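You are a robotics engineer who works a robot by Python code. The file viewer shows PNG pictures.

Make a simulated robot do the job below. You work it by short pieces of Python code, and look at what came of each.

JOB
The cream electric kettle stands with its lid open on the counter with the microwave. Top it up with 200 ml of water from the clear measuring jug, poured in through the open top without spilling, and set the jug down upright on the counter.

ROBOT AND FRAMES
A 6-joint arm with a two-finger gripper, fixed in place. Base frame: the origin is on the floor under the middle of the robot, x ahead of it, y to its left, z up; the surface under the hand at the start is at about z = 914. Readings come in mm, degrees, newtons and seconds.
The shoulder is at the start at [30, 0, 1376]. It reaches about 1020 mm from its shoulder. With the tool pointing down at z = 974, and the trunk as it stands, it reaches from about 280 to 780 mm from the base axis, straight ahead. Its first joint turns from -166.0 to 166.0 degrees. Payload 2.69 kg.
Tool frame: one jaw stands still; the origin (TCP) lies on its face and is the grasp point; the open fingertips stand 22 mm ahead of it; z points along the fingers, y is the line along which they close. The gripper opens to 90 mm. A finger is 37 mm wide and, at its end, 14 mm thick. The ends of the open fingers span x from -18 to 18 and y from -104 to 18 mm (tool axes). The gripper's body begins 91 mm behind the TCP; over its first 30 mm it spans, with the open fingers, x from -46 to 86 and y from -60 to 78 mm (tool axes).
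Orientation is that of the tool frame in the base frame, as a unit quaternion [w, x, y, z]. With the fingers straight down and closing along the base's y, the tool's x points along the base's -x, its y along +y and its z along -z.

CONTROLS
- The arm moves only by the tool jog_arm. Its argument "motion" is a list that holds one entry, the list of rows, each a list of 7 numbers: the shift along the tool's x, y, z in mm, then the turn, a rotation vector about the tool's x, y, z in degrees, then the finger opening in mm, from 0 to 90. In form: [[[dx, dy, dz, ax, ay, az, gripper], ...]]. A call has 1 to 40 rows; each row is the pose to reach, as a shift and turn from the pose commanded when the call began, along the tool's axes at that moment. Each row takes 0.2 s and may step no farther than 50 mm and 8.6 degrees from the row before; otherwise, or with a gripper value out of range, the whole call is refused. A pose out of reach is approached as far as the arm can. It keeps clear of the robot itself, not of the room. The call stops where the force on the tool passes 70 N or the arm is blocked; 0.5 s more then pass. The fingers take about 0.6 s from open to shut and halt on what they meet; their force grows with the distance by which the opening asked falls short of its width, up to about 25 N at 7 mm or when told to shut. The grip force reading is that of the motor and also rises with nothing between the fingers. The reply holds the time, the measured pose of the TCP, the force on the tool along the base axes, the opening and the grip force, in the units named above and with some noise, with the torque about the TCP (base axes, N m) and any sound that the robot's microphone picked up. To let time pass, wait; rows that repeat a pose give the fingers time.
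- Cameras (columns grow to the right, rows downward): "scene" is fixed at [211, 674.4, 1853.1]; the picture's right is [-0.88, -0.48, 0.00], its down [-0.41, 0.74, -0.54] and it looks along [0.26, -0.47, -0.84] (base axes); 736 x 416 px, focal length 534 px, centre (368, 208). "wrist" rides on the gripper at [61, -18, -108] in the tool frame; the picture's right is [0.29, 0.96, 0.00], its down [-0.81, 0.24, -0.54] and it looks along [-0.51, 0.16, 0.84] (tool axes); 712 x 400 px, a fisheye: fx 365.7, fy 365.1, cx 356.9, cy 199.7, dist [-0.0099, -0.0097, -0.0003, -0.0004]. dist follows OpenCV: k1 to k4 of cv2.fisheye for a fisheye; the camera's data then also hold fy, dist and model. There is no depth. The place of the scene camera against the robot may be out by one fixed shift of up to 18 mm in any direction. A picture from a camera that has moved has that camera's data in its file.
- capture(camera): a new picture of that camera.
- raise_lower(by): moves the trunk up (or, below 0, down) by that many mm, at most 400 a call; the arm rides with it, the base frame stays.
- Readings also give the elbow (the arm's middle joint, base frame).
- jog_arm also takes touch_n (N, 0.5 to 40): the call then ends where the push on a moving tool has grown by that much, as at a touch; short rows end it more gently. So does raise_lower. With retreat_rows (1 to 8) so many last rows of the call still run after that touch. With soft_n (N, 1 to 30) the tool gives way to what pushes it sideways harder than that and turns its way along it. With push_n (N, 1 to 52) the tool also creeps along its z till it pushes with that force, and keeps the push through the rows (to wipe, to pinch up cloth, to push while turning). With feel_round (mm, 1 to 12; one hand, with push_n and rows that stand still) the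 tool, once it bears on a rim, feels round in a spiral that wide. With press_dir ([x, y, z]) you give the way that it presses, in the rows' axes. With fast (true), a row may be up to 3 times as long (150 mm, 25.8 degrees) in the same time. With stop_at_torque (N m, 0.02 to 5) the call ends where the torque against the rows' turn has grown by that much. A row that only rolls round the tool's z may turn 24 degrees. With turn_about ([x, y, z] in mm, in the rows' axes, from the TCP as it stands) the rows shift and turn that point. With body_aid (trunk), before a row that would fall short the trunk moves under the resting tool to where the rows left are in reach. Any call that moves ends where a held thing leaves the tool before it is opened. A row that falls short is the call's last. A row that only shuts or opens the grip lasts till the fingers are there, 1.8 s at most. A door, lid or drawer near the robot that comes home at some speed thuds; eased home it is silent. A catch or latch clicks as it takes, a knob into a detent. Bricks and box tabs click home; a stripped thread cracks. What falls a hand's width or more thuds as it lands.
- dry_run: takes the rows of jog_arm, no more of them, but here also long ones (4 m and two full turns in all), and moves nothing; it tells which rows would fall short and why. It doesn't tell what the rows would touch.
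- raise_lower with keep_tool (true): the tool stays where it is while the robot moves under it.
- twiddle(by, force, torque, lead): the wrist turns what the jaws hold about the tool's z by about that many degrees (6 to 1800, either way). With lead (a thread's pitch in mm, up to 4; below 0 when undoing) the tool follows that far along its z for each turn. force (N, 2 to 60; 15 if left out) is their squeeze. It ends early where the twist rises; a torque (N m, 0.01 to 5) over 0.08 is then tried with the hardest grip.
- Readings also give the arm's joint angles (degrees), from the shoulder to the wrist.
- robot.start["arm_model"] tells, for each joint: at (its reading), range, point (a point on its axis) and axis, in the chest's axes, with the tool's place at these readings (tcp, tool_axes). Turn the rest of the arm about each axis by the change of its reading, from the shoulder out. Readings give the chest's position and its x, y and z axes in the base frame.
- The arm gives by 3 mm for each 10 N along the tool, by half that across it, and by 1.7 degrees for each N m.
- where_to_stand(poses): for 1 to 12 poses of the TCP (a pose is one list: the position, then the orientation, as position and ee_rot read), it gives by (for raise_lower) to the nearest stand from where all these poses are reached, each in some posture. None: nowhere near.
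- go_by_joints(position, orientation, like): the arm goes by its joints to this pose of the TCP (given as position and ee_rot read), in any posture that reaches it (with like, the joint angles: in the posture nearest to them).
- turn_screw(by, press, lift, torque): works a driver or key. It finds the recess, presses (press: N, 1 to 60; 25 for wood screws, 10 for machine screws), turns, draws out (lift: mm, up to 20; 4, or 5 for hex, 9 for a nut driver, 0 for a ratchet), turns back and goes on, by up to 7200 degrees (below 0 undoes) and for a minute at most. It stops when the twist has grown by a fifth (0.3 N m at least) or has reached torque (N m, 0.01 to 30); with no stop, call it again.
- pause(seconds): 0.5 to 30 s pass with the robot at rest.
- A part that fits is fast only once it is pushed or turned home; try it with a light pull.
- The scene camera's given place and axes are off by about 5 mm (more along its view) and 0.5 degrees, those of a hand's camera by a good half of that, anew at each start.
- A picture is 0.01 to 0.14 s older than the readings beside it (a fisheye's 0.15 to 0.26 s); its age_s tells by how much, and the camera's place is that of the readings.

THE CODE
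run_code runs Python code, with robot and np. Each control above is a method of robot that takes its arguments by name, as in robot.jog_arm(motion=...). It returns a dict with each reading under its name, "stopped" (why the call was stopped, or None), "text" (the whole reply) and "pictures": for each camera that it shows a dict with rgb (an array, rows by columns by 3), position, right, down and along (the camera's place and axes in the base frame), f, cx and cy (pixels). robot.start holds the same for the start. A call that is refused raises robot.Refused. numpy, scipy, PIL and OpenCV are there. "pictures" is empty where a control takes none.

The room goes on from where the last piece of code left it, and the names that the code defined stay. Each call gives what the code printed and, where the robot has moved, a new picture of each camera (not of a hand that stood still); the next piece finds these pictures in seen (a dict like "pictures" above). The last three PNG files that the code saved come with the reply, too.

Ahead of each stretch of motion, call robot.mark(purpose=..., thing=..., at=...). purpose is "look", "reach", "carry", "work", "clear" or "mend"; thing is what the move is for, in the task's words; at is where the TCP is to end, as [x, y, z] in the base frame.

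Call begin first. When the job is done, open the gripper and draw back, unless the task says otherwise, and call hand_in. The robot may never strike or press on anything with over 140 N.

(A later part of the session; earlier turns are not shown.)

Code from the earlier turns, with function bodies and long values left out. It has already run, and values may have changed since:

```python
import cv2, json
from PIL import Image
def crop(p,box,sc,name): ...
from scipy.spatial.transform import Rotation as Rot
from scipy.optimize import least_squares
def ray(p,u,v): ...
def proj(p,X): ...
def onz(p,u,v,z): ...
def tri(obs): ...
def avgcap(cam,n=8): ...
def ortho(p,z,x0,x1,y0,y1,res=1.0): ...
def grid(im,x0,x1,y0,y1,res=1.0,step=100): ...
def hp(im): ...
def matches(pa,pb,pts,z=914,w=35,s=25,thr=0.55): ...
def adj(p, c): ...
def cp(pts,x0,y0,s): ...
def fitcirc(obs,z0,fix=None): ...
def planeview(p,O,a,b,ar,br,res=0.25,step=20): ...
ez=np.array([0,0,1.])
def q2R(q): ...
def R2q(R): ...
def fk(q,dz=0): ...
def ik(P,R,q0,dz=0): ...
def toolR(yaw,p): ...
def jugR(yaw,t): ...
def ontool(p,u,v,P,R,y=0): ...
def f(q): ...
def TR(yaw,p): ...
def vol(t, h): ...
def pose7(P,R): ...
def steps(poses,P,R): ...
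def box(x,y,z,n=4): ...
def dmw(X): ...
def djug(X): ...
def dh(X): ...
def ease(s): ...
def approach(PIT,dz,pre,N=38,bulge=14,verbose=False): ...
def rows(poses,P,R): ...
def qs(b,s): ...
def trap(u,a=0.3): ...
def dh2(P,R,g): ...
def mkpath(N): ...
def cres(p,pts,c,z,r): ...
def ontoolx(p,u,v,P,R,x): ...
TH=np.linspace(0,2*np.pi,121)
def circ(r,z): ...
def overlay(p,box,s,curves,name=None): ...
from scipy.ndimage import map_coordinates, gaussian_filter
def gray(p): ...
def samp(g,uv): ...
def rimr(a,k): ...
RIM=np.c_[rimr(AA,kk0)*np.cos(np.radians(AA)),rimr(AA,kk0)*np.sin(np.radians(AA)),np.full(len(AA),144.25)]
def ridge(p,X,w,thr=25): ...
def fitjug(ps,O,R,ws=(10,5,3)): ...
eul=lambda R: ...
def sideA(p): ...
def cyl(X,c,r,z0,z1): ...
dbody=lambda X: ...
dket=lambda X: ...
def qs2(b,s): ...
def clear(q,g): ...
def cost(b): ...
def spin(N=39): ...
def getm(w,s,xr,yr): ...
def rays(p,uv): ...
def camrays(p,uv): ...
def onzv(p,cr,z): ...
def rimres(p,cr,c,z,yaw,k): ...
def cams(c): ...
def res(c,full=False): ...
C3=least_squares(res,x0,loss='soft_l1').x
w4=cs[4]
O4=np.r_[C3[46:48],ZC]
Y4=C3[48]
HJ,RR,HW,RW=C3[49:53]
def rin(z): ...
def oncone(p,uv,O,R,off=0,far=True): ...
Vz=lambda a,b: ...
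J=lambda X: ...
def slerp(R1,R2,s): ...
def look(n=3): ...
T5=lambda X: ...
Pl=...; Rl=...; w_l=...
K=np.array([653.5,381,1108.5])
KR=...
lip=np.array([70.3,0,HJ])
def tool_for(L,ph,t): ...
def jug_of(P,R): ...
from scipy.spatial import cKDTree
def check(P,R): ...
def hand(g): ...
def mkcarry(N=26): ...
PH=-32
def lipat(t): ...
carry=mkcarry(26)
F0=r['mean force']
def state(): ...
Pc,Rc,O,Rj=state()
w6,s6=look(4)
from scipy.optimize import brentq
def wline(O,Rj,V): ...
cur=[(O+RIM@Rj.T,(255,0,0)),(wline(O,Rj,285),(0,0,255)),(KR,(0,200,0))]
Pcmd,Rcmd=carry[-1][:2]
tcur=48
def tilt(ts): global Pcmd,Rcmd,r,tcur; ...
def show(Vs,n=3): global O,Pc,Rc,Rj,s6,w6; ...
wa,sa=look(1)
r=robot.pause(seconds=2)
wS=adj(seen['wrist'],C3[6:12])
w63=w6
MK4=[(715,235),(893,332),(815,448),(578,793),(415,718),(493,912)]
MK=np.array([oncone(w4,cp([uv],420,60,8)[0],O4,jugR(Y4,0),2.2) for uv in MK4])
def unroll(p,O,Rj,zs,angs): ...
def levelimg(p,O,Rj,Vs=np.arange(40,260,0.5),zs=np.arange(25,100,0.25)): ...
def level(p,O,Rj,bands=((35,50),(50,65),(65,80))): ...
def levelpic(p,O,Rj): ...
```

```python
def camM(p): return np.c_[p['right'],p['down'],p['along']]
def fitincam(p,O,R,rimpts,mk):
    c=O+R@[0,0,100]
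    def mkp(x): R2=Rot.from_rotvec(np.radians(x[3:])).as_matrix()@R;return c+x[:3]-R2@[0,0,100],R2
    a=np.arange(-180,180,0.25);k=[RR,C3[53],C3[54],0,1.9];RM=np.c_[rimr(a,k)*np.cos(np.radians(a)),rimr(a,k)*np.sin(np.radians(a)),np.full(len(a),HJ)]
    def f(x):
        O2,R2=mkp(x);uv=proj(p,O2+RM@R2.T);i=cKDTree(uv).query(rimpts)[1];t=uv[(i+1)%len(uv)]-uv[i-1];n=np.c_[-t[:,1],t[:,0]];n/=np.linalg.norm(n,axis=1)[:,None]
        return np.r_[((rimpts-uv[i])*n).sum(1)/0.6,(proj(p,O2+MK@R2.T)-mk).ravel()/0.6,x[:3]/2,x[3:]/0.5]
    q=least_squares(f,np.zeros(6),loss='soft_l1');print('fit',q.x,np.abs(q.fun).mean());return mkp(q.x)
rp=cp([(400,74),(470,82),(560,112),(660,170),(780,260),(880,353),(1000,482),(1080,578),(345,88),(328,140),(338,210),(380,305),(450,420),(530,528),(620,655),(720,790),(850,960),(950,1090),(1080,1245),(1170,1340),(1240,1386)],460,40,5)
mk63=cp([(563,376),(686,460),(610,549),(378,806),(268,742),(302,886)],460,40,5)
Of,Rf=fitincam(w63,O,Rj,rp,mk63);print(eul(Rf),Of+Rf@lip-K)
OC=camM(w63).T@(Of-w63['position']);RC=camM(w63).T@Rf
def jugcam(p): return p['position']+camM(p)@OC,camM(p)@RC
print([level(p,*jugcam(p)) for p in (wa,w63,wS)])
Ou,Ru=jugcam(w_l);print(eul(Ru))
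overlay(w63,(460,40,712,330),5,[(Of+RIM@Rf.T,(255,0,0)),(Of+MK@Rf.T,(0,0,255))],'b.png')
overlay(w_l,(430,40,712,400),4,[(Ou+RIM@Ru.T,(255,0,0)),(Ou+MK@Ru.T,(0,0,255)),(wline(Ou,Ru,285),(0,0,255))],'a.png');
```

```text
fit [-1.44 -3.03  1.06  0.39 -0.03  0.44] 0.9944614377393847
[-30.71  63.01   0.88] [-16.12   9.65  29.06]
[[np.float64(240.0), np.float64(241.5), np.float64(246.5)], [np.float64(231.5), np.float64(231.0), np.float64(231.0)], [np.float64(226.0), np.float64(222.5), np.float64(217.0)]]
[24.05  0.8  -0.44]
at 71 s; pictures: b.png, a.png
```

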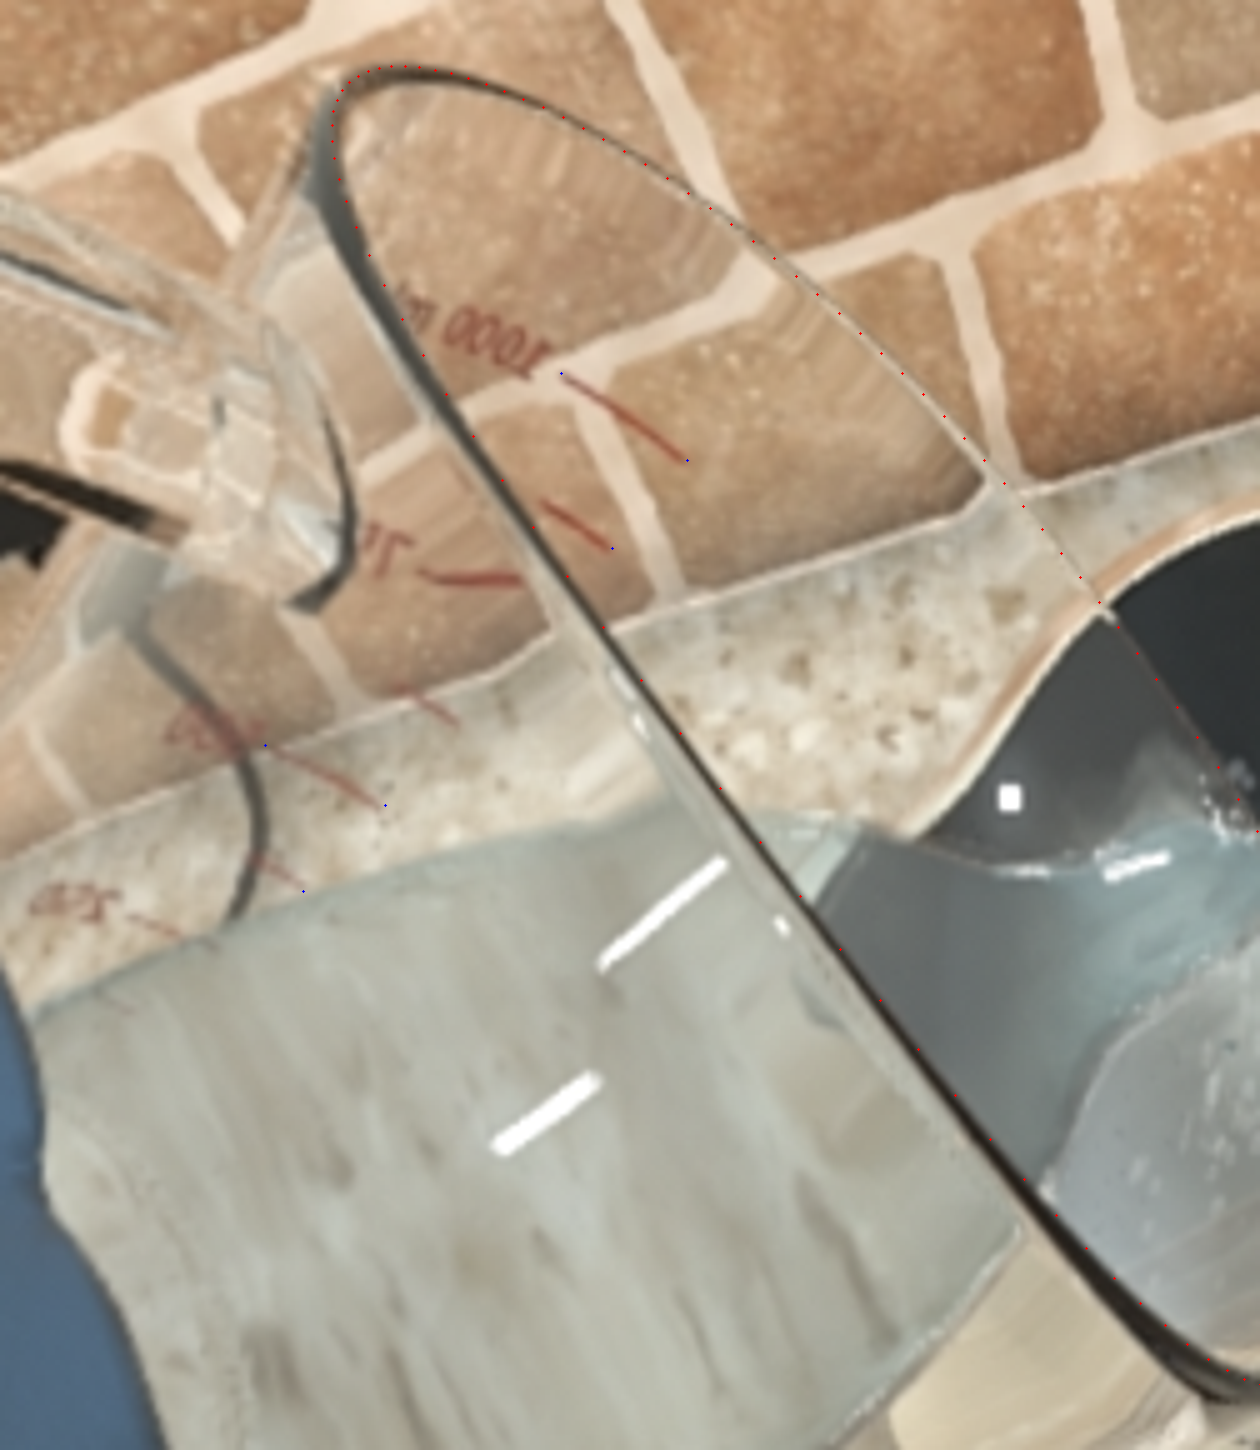

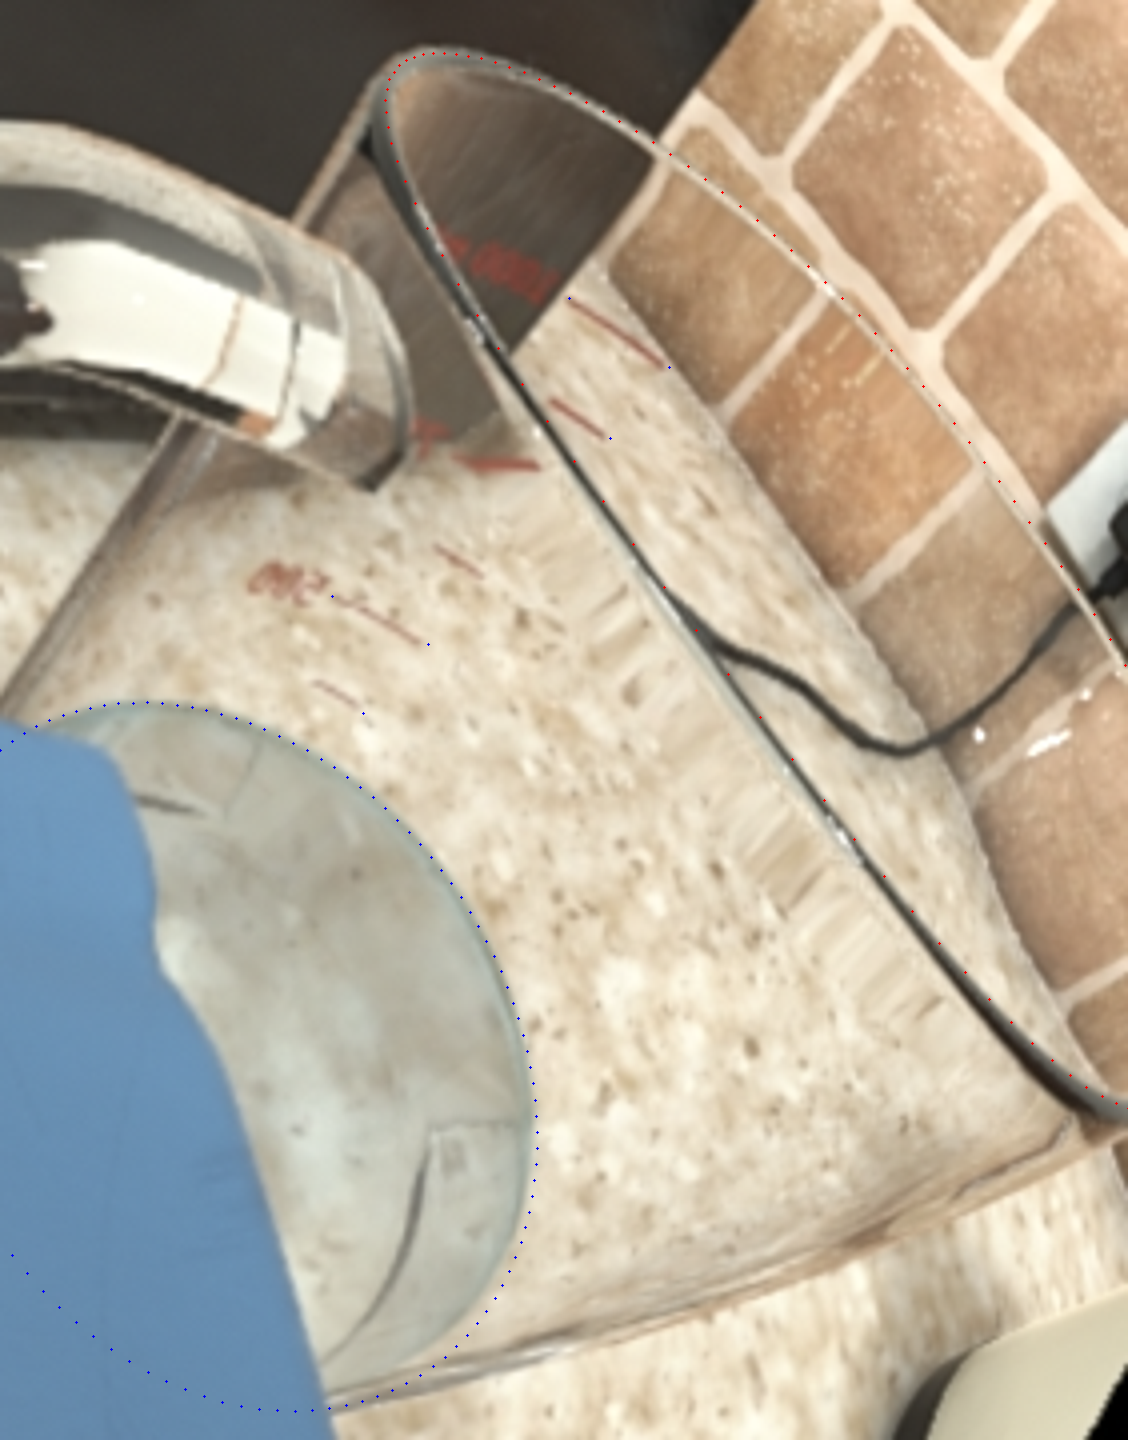

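```python
CT=Rc.T@camM(w63);print(np.degrees(Rot.from_matrix(CT.T@(Rl.T@camM(w_l))).as_rotvec()))
p48=dict(w63);M48=q2R([-0.54,0.762,0.16,0.32])@CT;p48['right'],p48['down'],p48['along']=M48.T
def volat(p,uv):
    O,R=jugcam(p);X=oncone(p,uv,O,R);n=R[2];return round(vol(np.degrees(np.arccos(n[2])),n@X),1)
print([volat(p48,uv-[0,0.5]) for uv in cp([(500,683),(600,650),(740,635),(850,649)],300,0,3)])
print([volat(w_l,uv) for uv in cp([(80,711),(150,704),(280,740),(400,825),(490,950),(530,1120)],430,40,4)])
crop(seen['scene'],(150,180,330,350),6,'a.png');crop(seen['wrist'],(572,160,712,400),5,'b.png')
```

```text
[-0.14 -0.04 -0.08]
[np.float64(292.2), np.float64(295.0), np.float64(285.3), np.float64(279.6)]
[np.float64(282.8), np.float64(282.4), np.float64(279.7), np.float64(282.4), np.float64(283.5), np.float64(274.9)]
at 71 s; pictures: a.png, b.png
```

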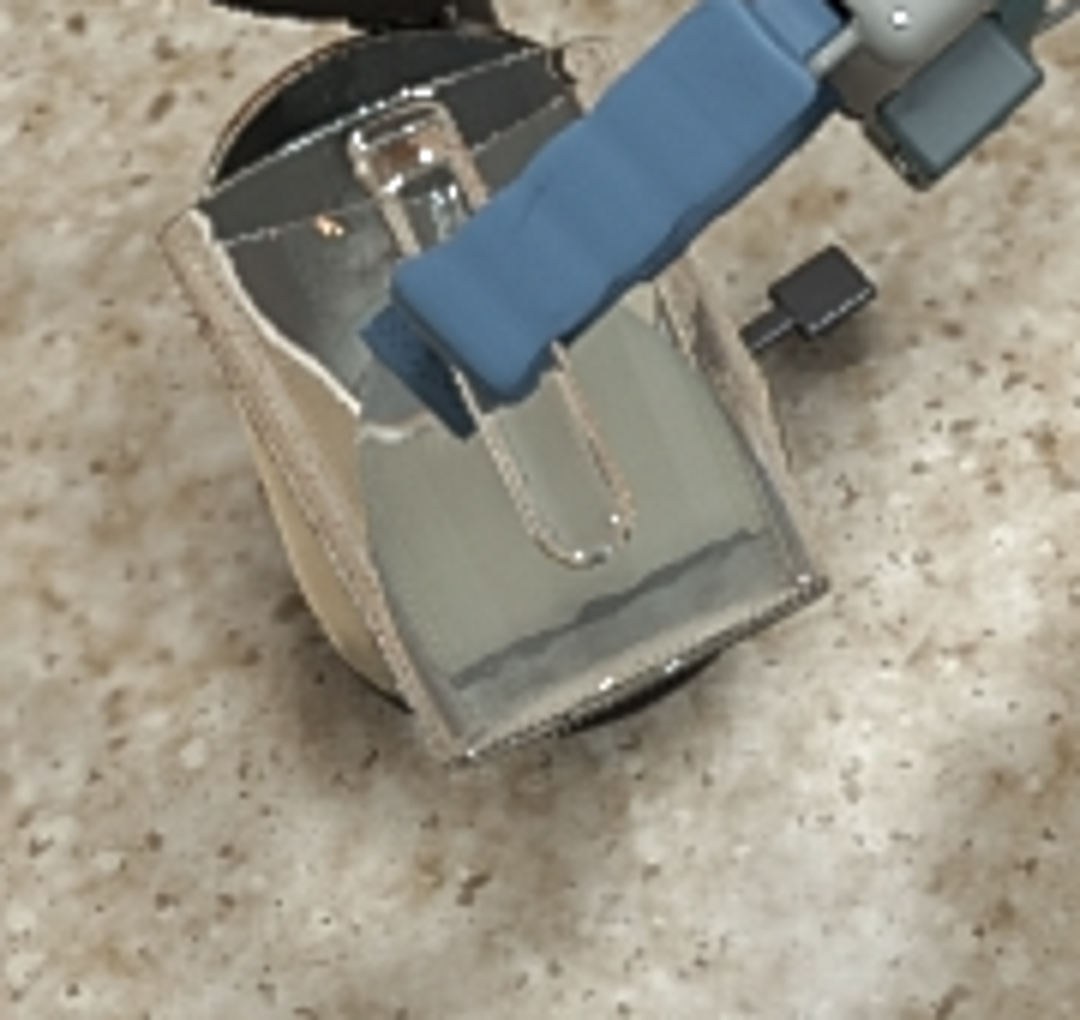

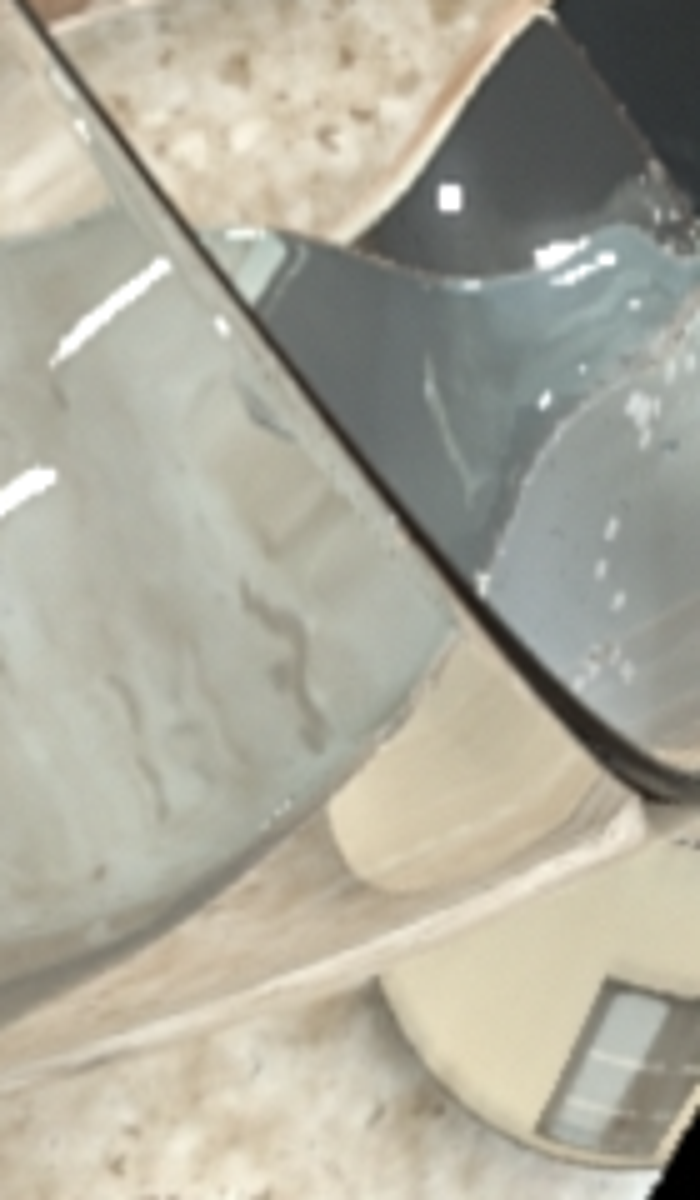

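```python
tilt(list(np.linspace(63.5,69.5,14)))
def peek():
    c=robot.capture(camera='wrist');p=adj(c['pictures']['wrist'],C3[6:12]);L=level(p,*jugcam(p));print(c.get('time_s'),np.array(L),round(eul(jugcam(p)[1])[1],2));return p,np.median(L)
pk=[peek() for _ in range(2)]
Image.fromarray(np.hstack([levelpic(p,*jugcam(p)) for p,_ in pk])).save('a.png')
p=pk[-1][0];O,Rj=jugcam(p)
overlay(p,(460,100,712,400),4,[(O+RIM@Rj.T,(255,0,0)),(O+MK@Rj.T,(0,0,255)),(wline(O,Rj,85),(0,0,255))],'b.png');
```

```text
time_s: 74.5
position: [546.2, 448.3, 1262.1]
ee_rot: [-0.629, 0.748, 0.04, 0.21]
wrist_force: [0.2, 0.4, -3.6]
wrist_torque: [0.0, -0.02, 0.03]
opening: 9.0
grip_force: 25.1
joint angles: [-25.8, 56.9, 0.0, 107.6, 128.7, 73.3, 80.4]
elbow: [356.2, 159.7, 1642.5]
joints allow a turn about the tool's z of: [90.0, -250.0]
trunk travel left (down, up): [-525.0, 15.0]
chest position: [5.5, 2.1, 1453.7]
chest axes: [[1.0, 0.0, -0.0035], [0.0, 1.0, -0.0018], [0.0035, 0.0018, 1.0]]
None [165.5 159.  153.5] 69.5
None [159.5 158.  153. ] 69.49
at 76 s; pictures: scene, wrist, a.png, b.png
```

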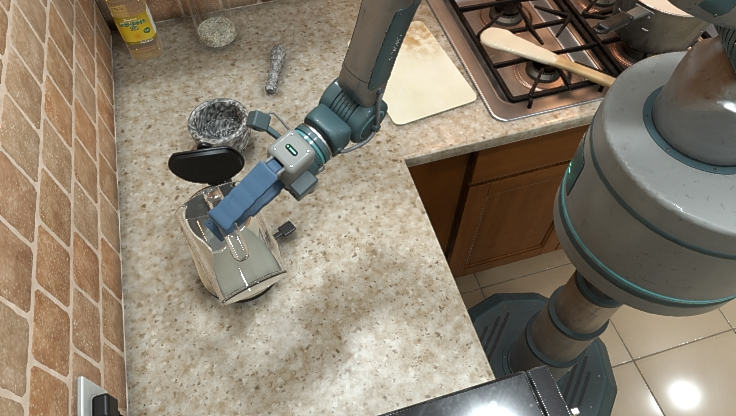

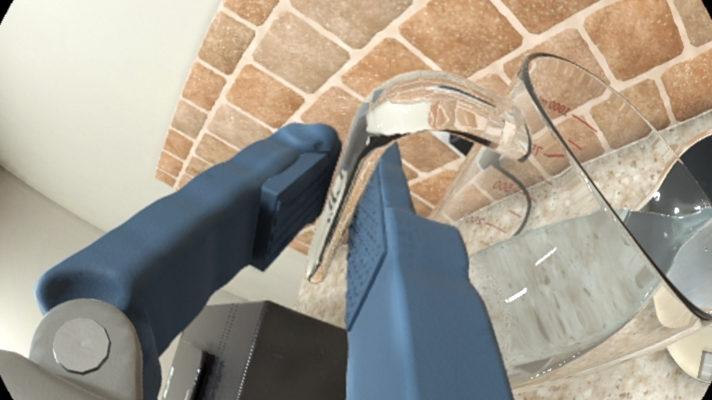

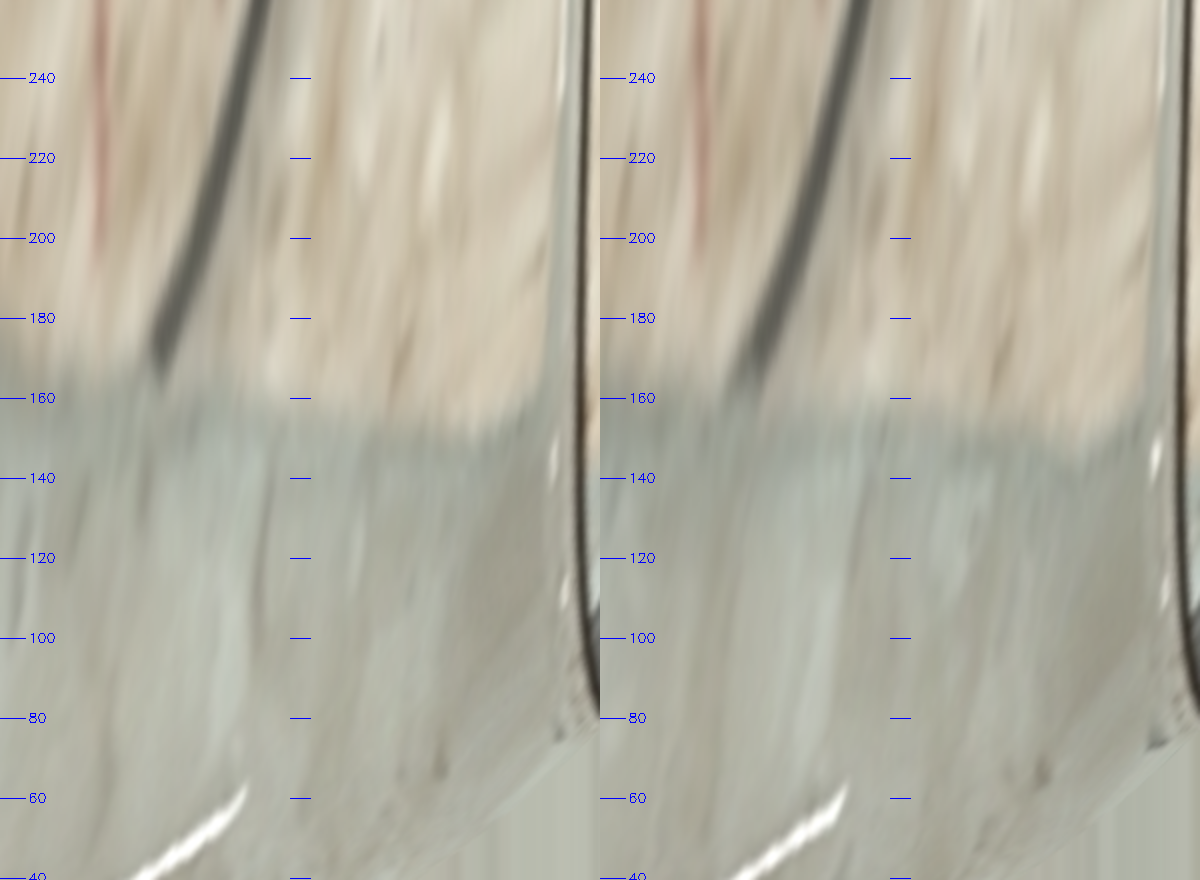

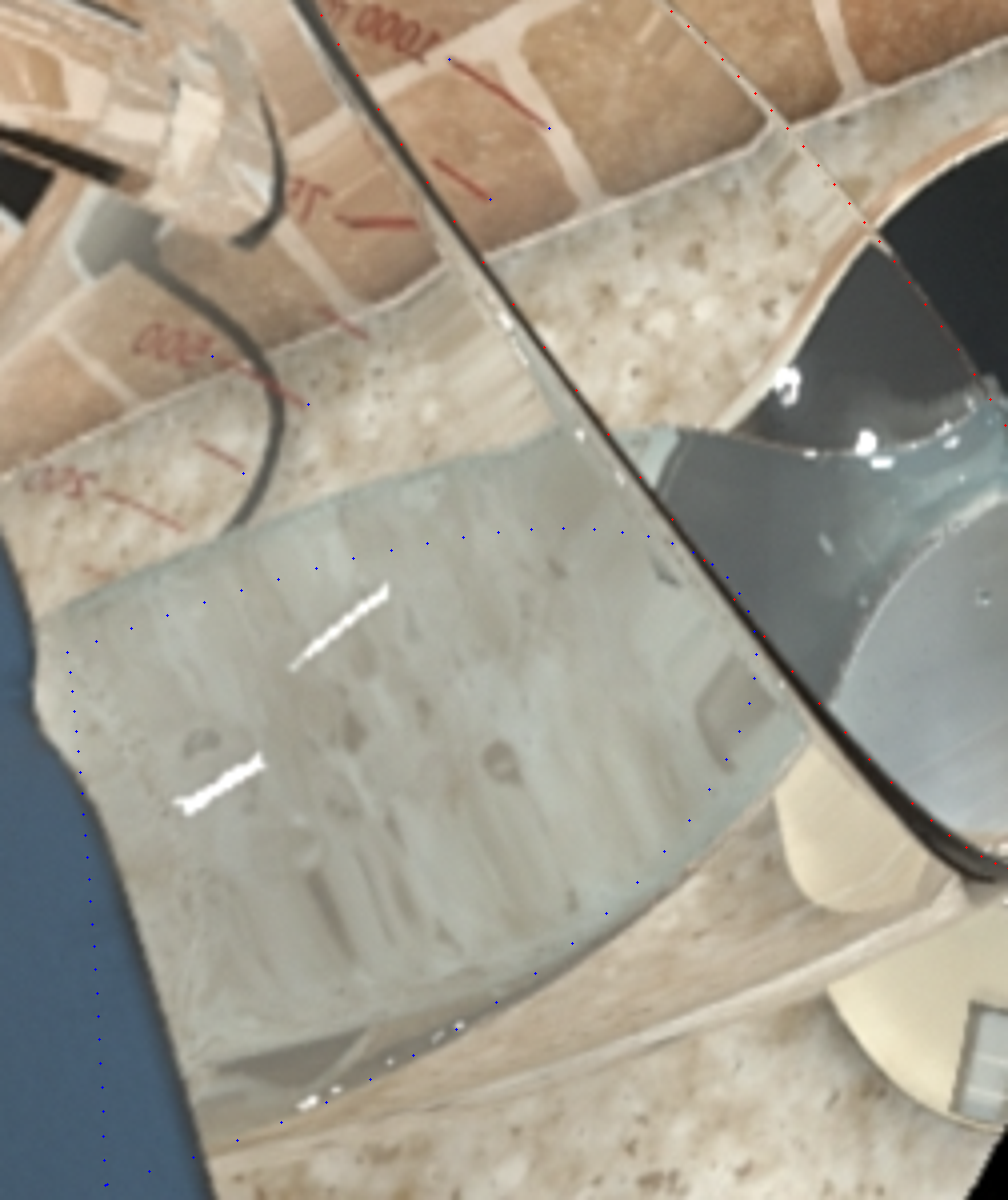

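```python
p=adj(seen['wrist'],C3[6:12]);print(level(p,*jugcam(p)))
def back():
    t=tcur;tilt([t-1.2,t-3.2,t-5.7,t-8.2,t-10.5,t-12.3,t-13.5,t-14])
def watch(nmax):
    global pk
    pk=[]
    for i in range(nmax):
        pk.append(peek());v=np.array([x[1] for x in pk[-4:]])
        d=max(0,(v[0]-v[-1])/(len(v)-1)) if len(v)>1 else 3
        if v[-1]<=85+2.0*min(d,5): back();return True
    return False
tilt(list(np.linspace(70,73,7)))
done=watch(6);print(done)
Image.fromarray(np.hstack([levelpic(p,*jugcam(p)) for p,_ in (pk[0],pk[-1])])).save('a.png')
p=pk[-1][0];O,Rj=jugcam(p)
overlay(p,(460,100,712,400),4,[(O+RIM@Rj.T,(255,0,0)),(O+MK@Rj.T,(0,0,255)),(wline(O,Rj,85),(0,0,255))],'b.png');
```

```text
[np.float64(149.5), np.float64(144.0), np.float64(140.0)]
time_s: 78.4
position: [553.0, 443.1, 1267.5]
ee_rot: [-0.644, 0.741, 0.022, 0.191]
wrist_force: [0.5, 0.4, -3.0]
wrist_torque: [0.02, 0.04, -0.01]
opening: 8.7
grip_force: 24.8
joint angles: [-24.9, 57.0, 0.0, 106.7, 127.3, 74.4, 84.5]
elbow: [358.4, 152.7, 1640.3]
joints allow a turn about the tool's z of: [80.0, -250.0]
trunk travel left (down, up): [-525.0, 15.0]
chest position: [5.6, 2.0, 1453.7]
chest axes: [[1.0, 0.0, -0.0036], [0.0, 1.0, -0.0017], [0.0036, 0.0017, 1.0]]
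None [ 99.5  99.  105. ] 72.91
None [99. 97. 97.] 72.9
None [111.5 109.  106.5] 72.9
None [100.   99.5  99.5] 72.9
None [96.5 95.  89.5] 72.9
None [97.  96.5 94.5] 72.9
False
at 82 s; pictures: scene, wrist, a.png, b.png
```

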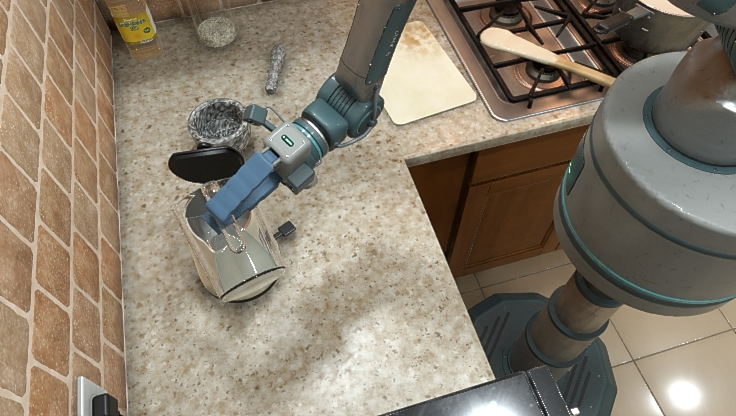

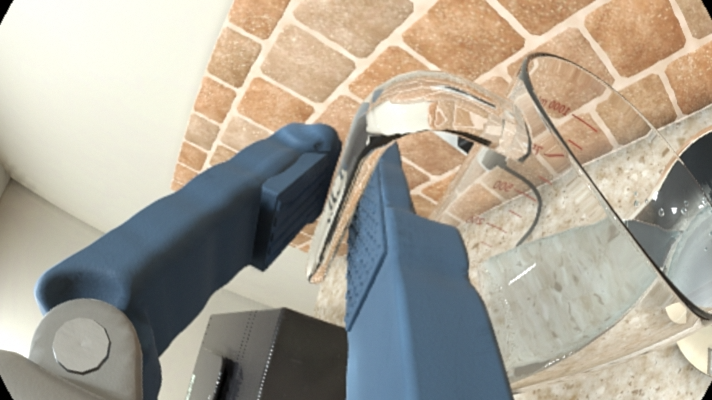

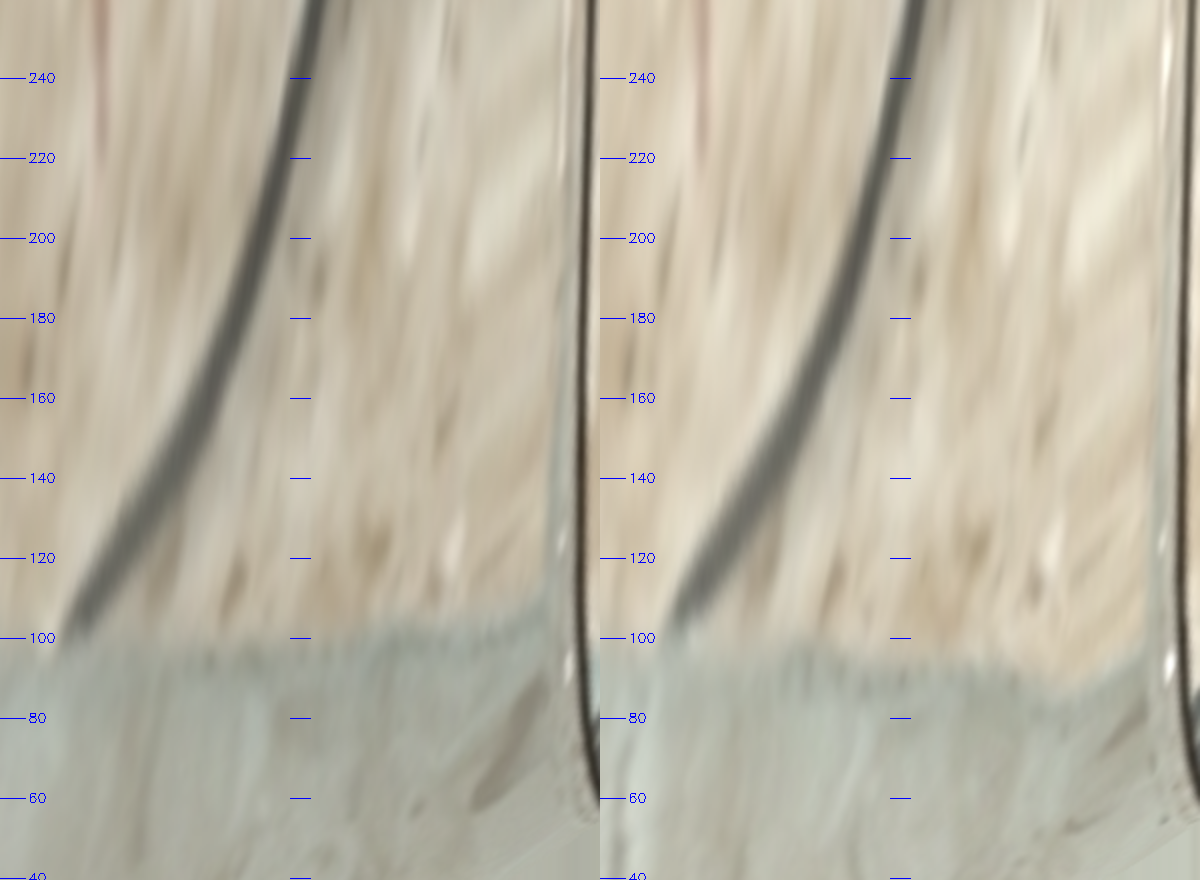

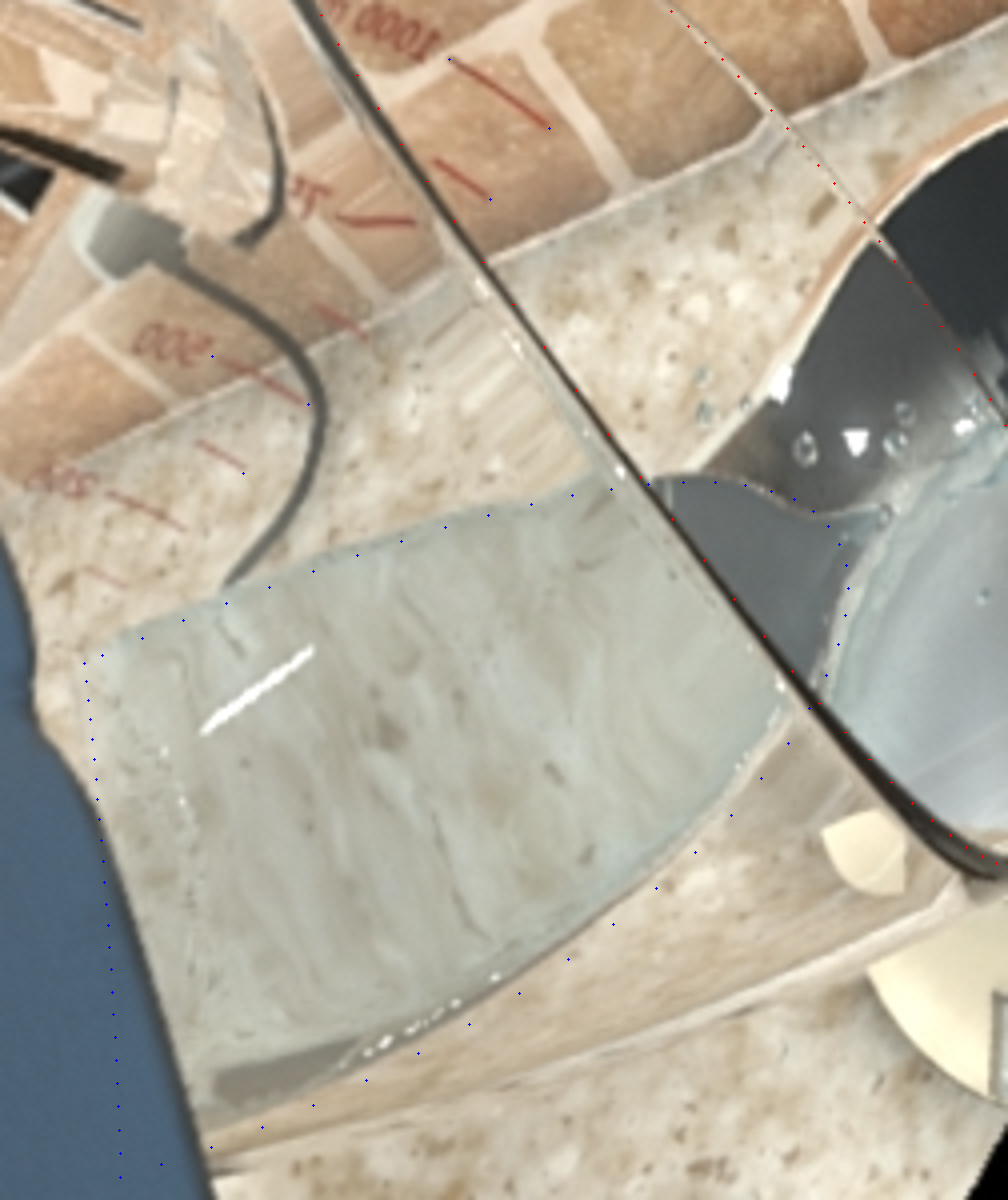

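```python
p=adj(seen['wrist'],C3[6:12]);s_=adj(seen['scene'],C3[:6]);O,Rj=jugcam(p);print(level(p,O,Rj))
def volnear(p,uv):
    O,R=jugcam(p);X=oncone(p,uv,O,R,far=False);n=R[2];X2=oncone(p,uv,O,R);return round(vol(np.degrees(np.arccos(n[2])),n@X)),round(vol(np.degrees(np.arccos(n[2])),n@X2))
print([volnear(p48,uv) for uv in cp([(1016,810),(1010,860),(990,930),(950,990),(900,1040)],300,0,3)])
print([volnear(pk[-1][0],uv) for uv in cp([(783,712),(740,772),(680,838),(600,902),(500,972)],460,100,4)])
cur=[(wline(O,Rj,V),c) for V,c in zip([60,85,110],[(0,0,255),(255,0,0),(0,170,0)])]
overlay(s_,(165,170,305,315),8,cur+[(O+RIM@Rj.T,(255,0,255))],'a.png');overlay(p,(460,180,712,400),5,cur,'b.png');
```

```text
[np.float64(99.0), np.float64(95.5), np.float64(94.5)]
[(1218, 270), (1203, 259), (1167, 256), (1110, 245), (1027, 230)]
[(1183, 75), (1162, 72), (1132, 69), (1093, 61), (1032, 52)]
at 82 s; pictures: a.png, b.png
```

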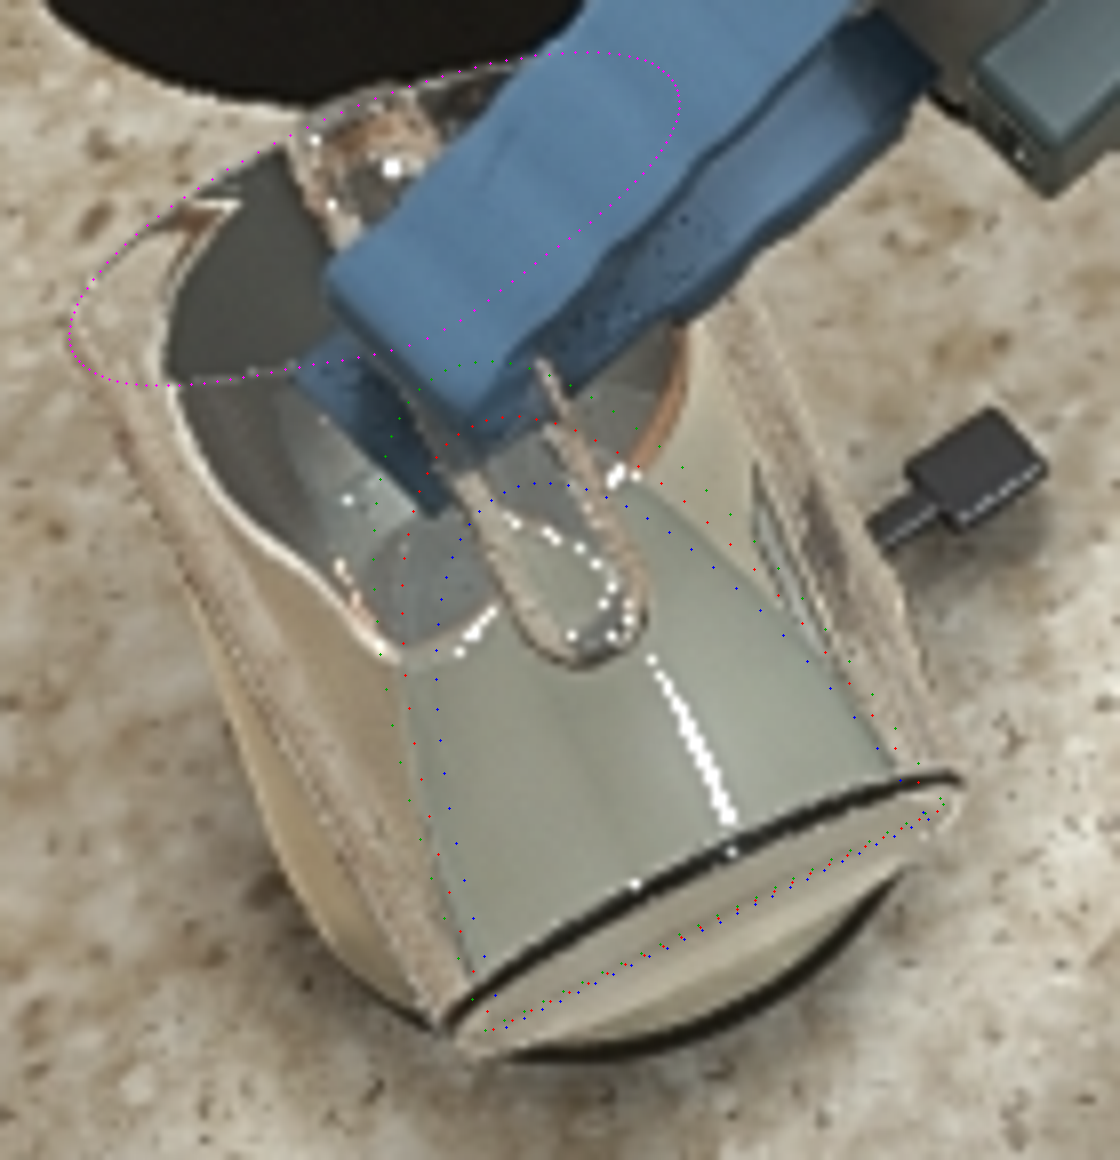

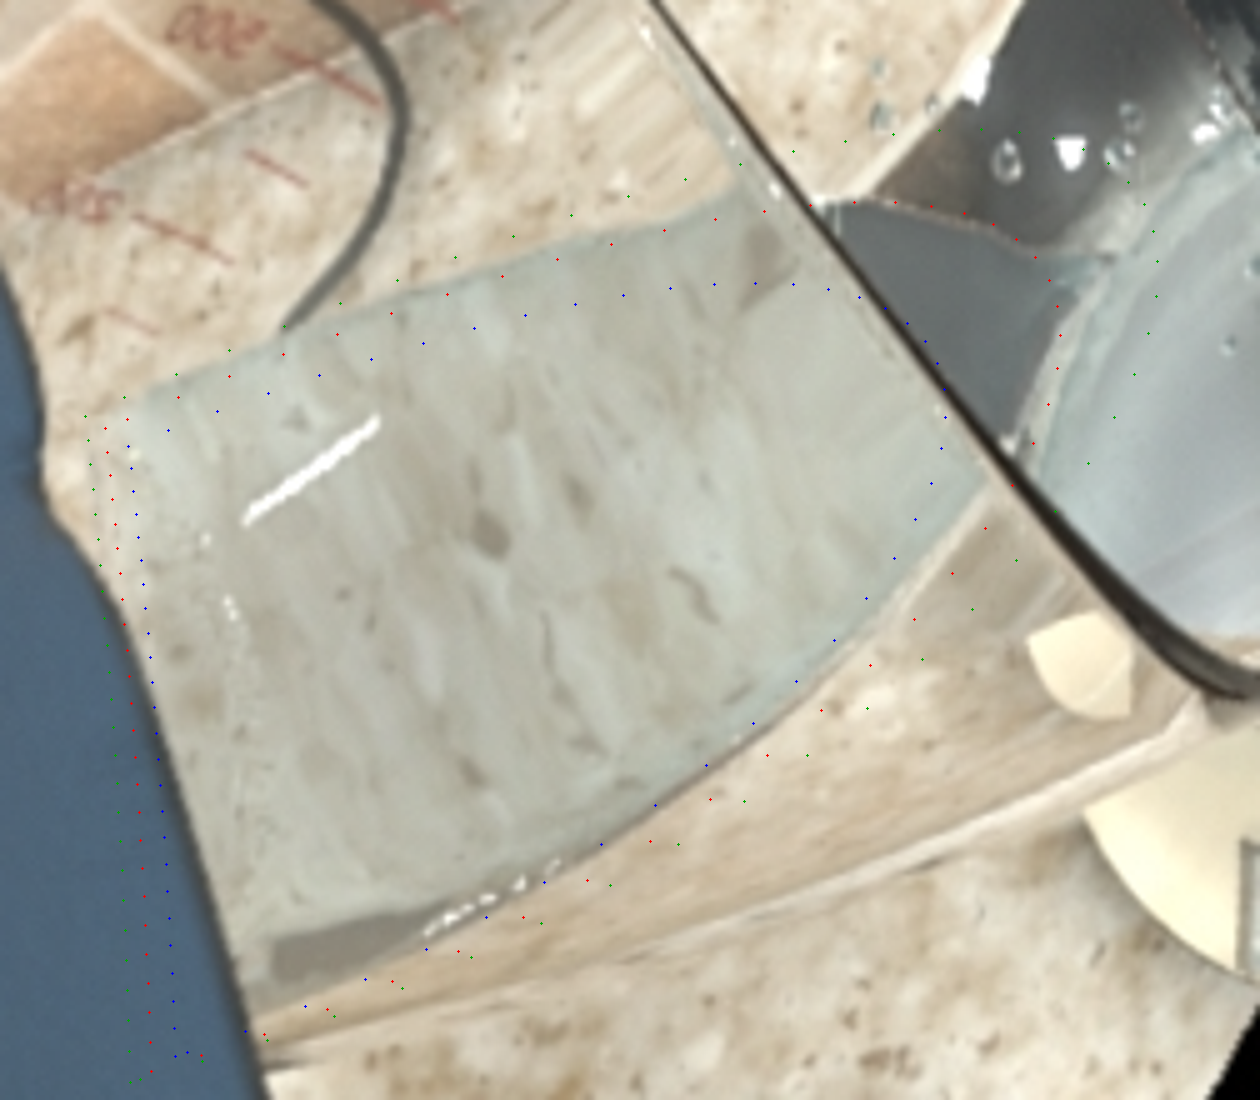

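```python
tilt([73-25*ease(i/12) for i in range(1,13)])
r=robot.pause(seconds=8);F1=r['mean force'];print(F0,F1,(F1[2]-F0[2])/9.81*1000)
w7,s7=look(3);O,Rj=jugcam(w7);print(eul(Rj),level(w7,O,Rj,((15,25),(25,35),(35,45),(45,55))))
cur=[(wline(O,Rj,V),c) for V,c in zip([60,85,110],[(0,0,255),(255,0,0),(0,170,0)])]
overlay(s7,(165,170,315,330),7,cur,'a.png');overlay(w7,(440,150,712,400),5,cur+[(O+MK@Rj.T,(0,0,255))],'b.png');
```

```text
time_s: 85.4
position: [505.8, 474.2, 1233.6]
ee_rot: [-0.539, 0.763, 0.158, 0.32]
wrist_force: [-0.1, -0.2, -2.5]
wrist_torque: [0.05, 0.06, -0.02]
opening: 8.7
grip_force: 25.1
joint angles: [-32.3, 56.3, 0.0, 112.7, 139.2, 69.4, 54.6]
elbow: [334.7, 193.4, 1646.8]
joints allow a turn about the tool's z of: [110.0, -220.0]
trunk travel left (down, up): [-525.0, 15.0]
chest position: [5.1, 2.3, 1453.7]
chest axes: [[1.0, 0.0, -0.0032], [0.0, 1.0, -0.0019], [0.0032, 0.0019, 1.0]]
[0.13, 0.04, -4.43] [0.01, -0.05, -2.52] 194.69928644240568
numpy/_core/fromnumeric.py:3860: RuntimeWarning: Mean of empty slice.
  return _methods._mean(a, axis=axis, dtype=dtype,
numpy/_core/_methods.py:136: RuntimeWarning: invalid value encountered in divide
  ret = um.true_divide(
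[-31.27  48.05   0.37] [np.float64(40.0), np.float64(101.5), np.float64(102.0), np.float64(101.0)]
at 93 s; pictures: scene, wrist, a.png, b.png
```

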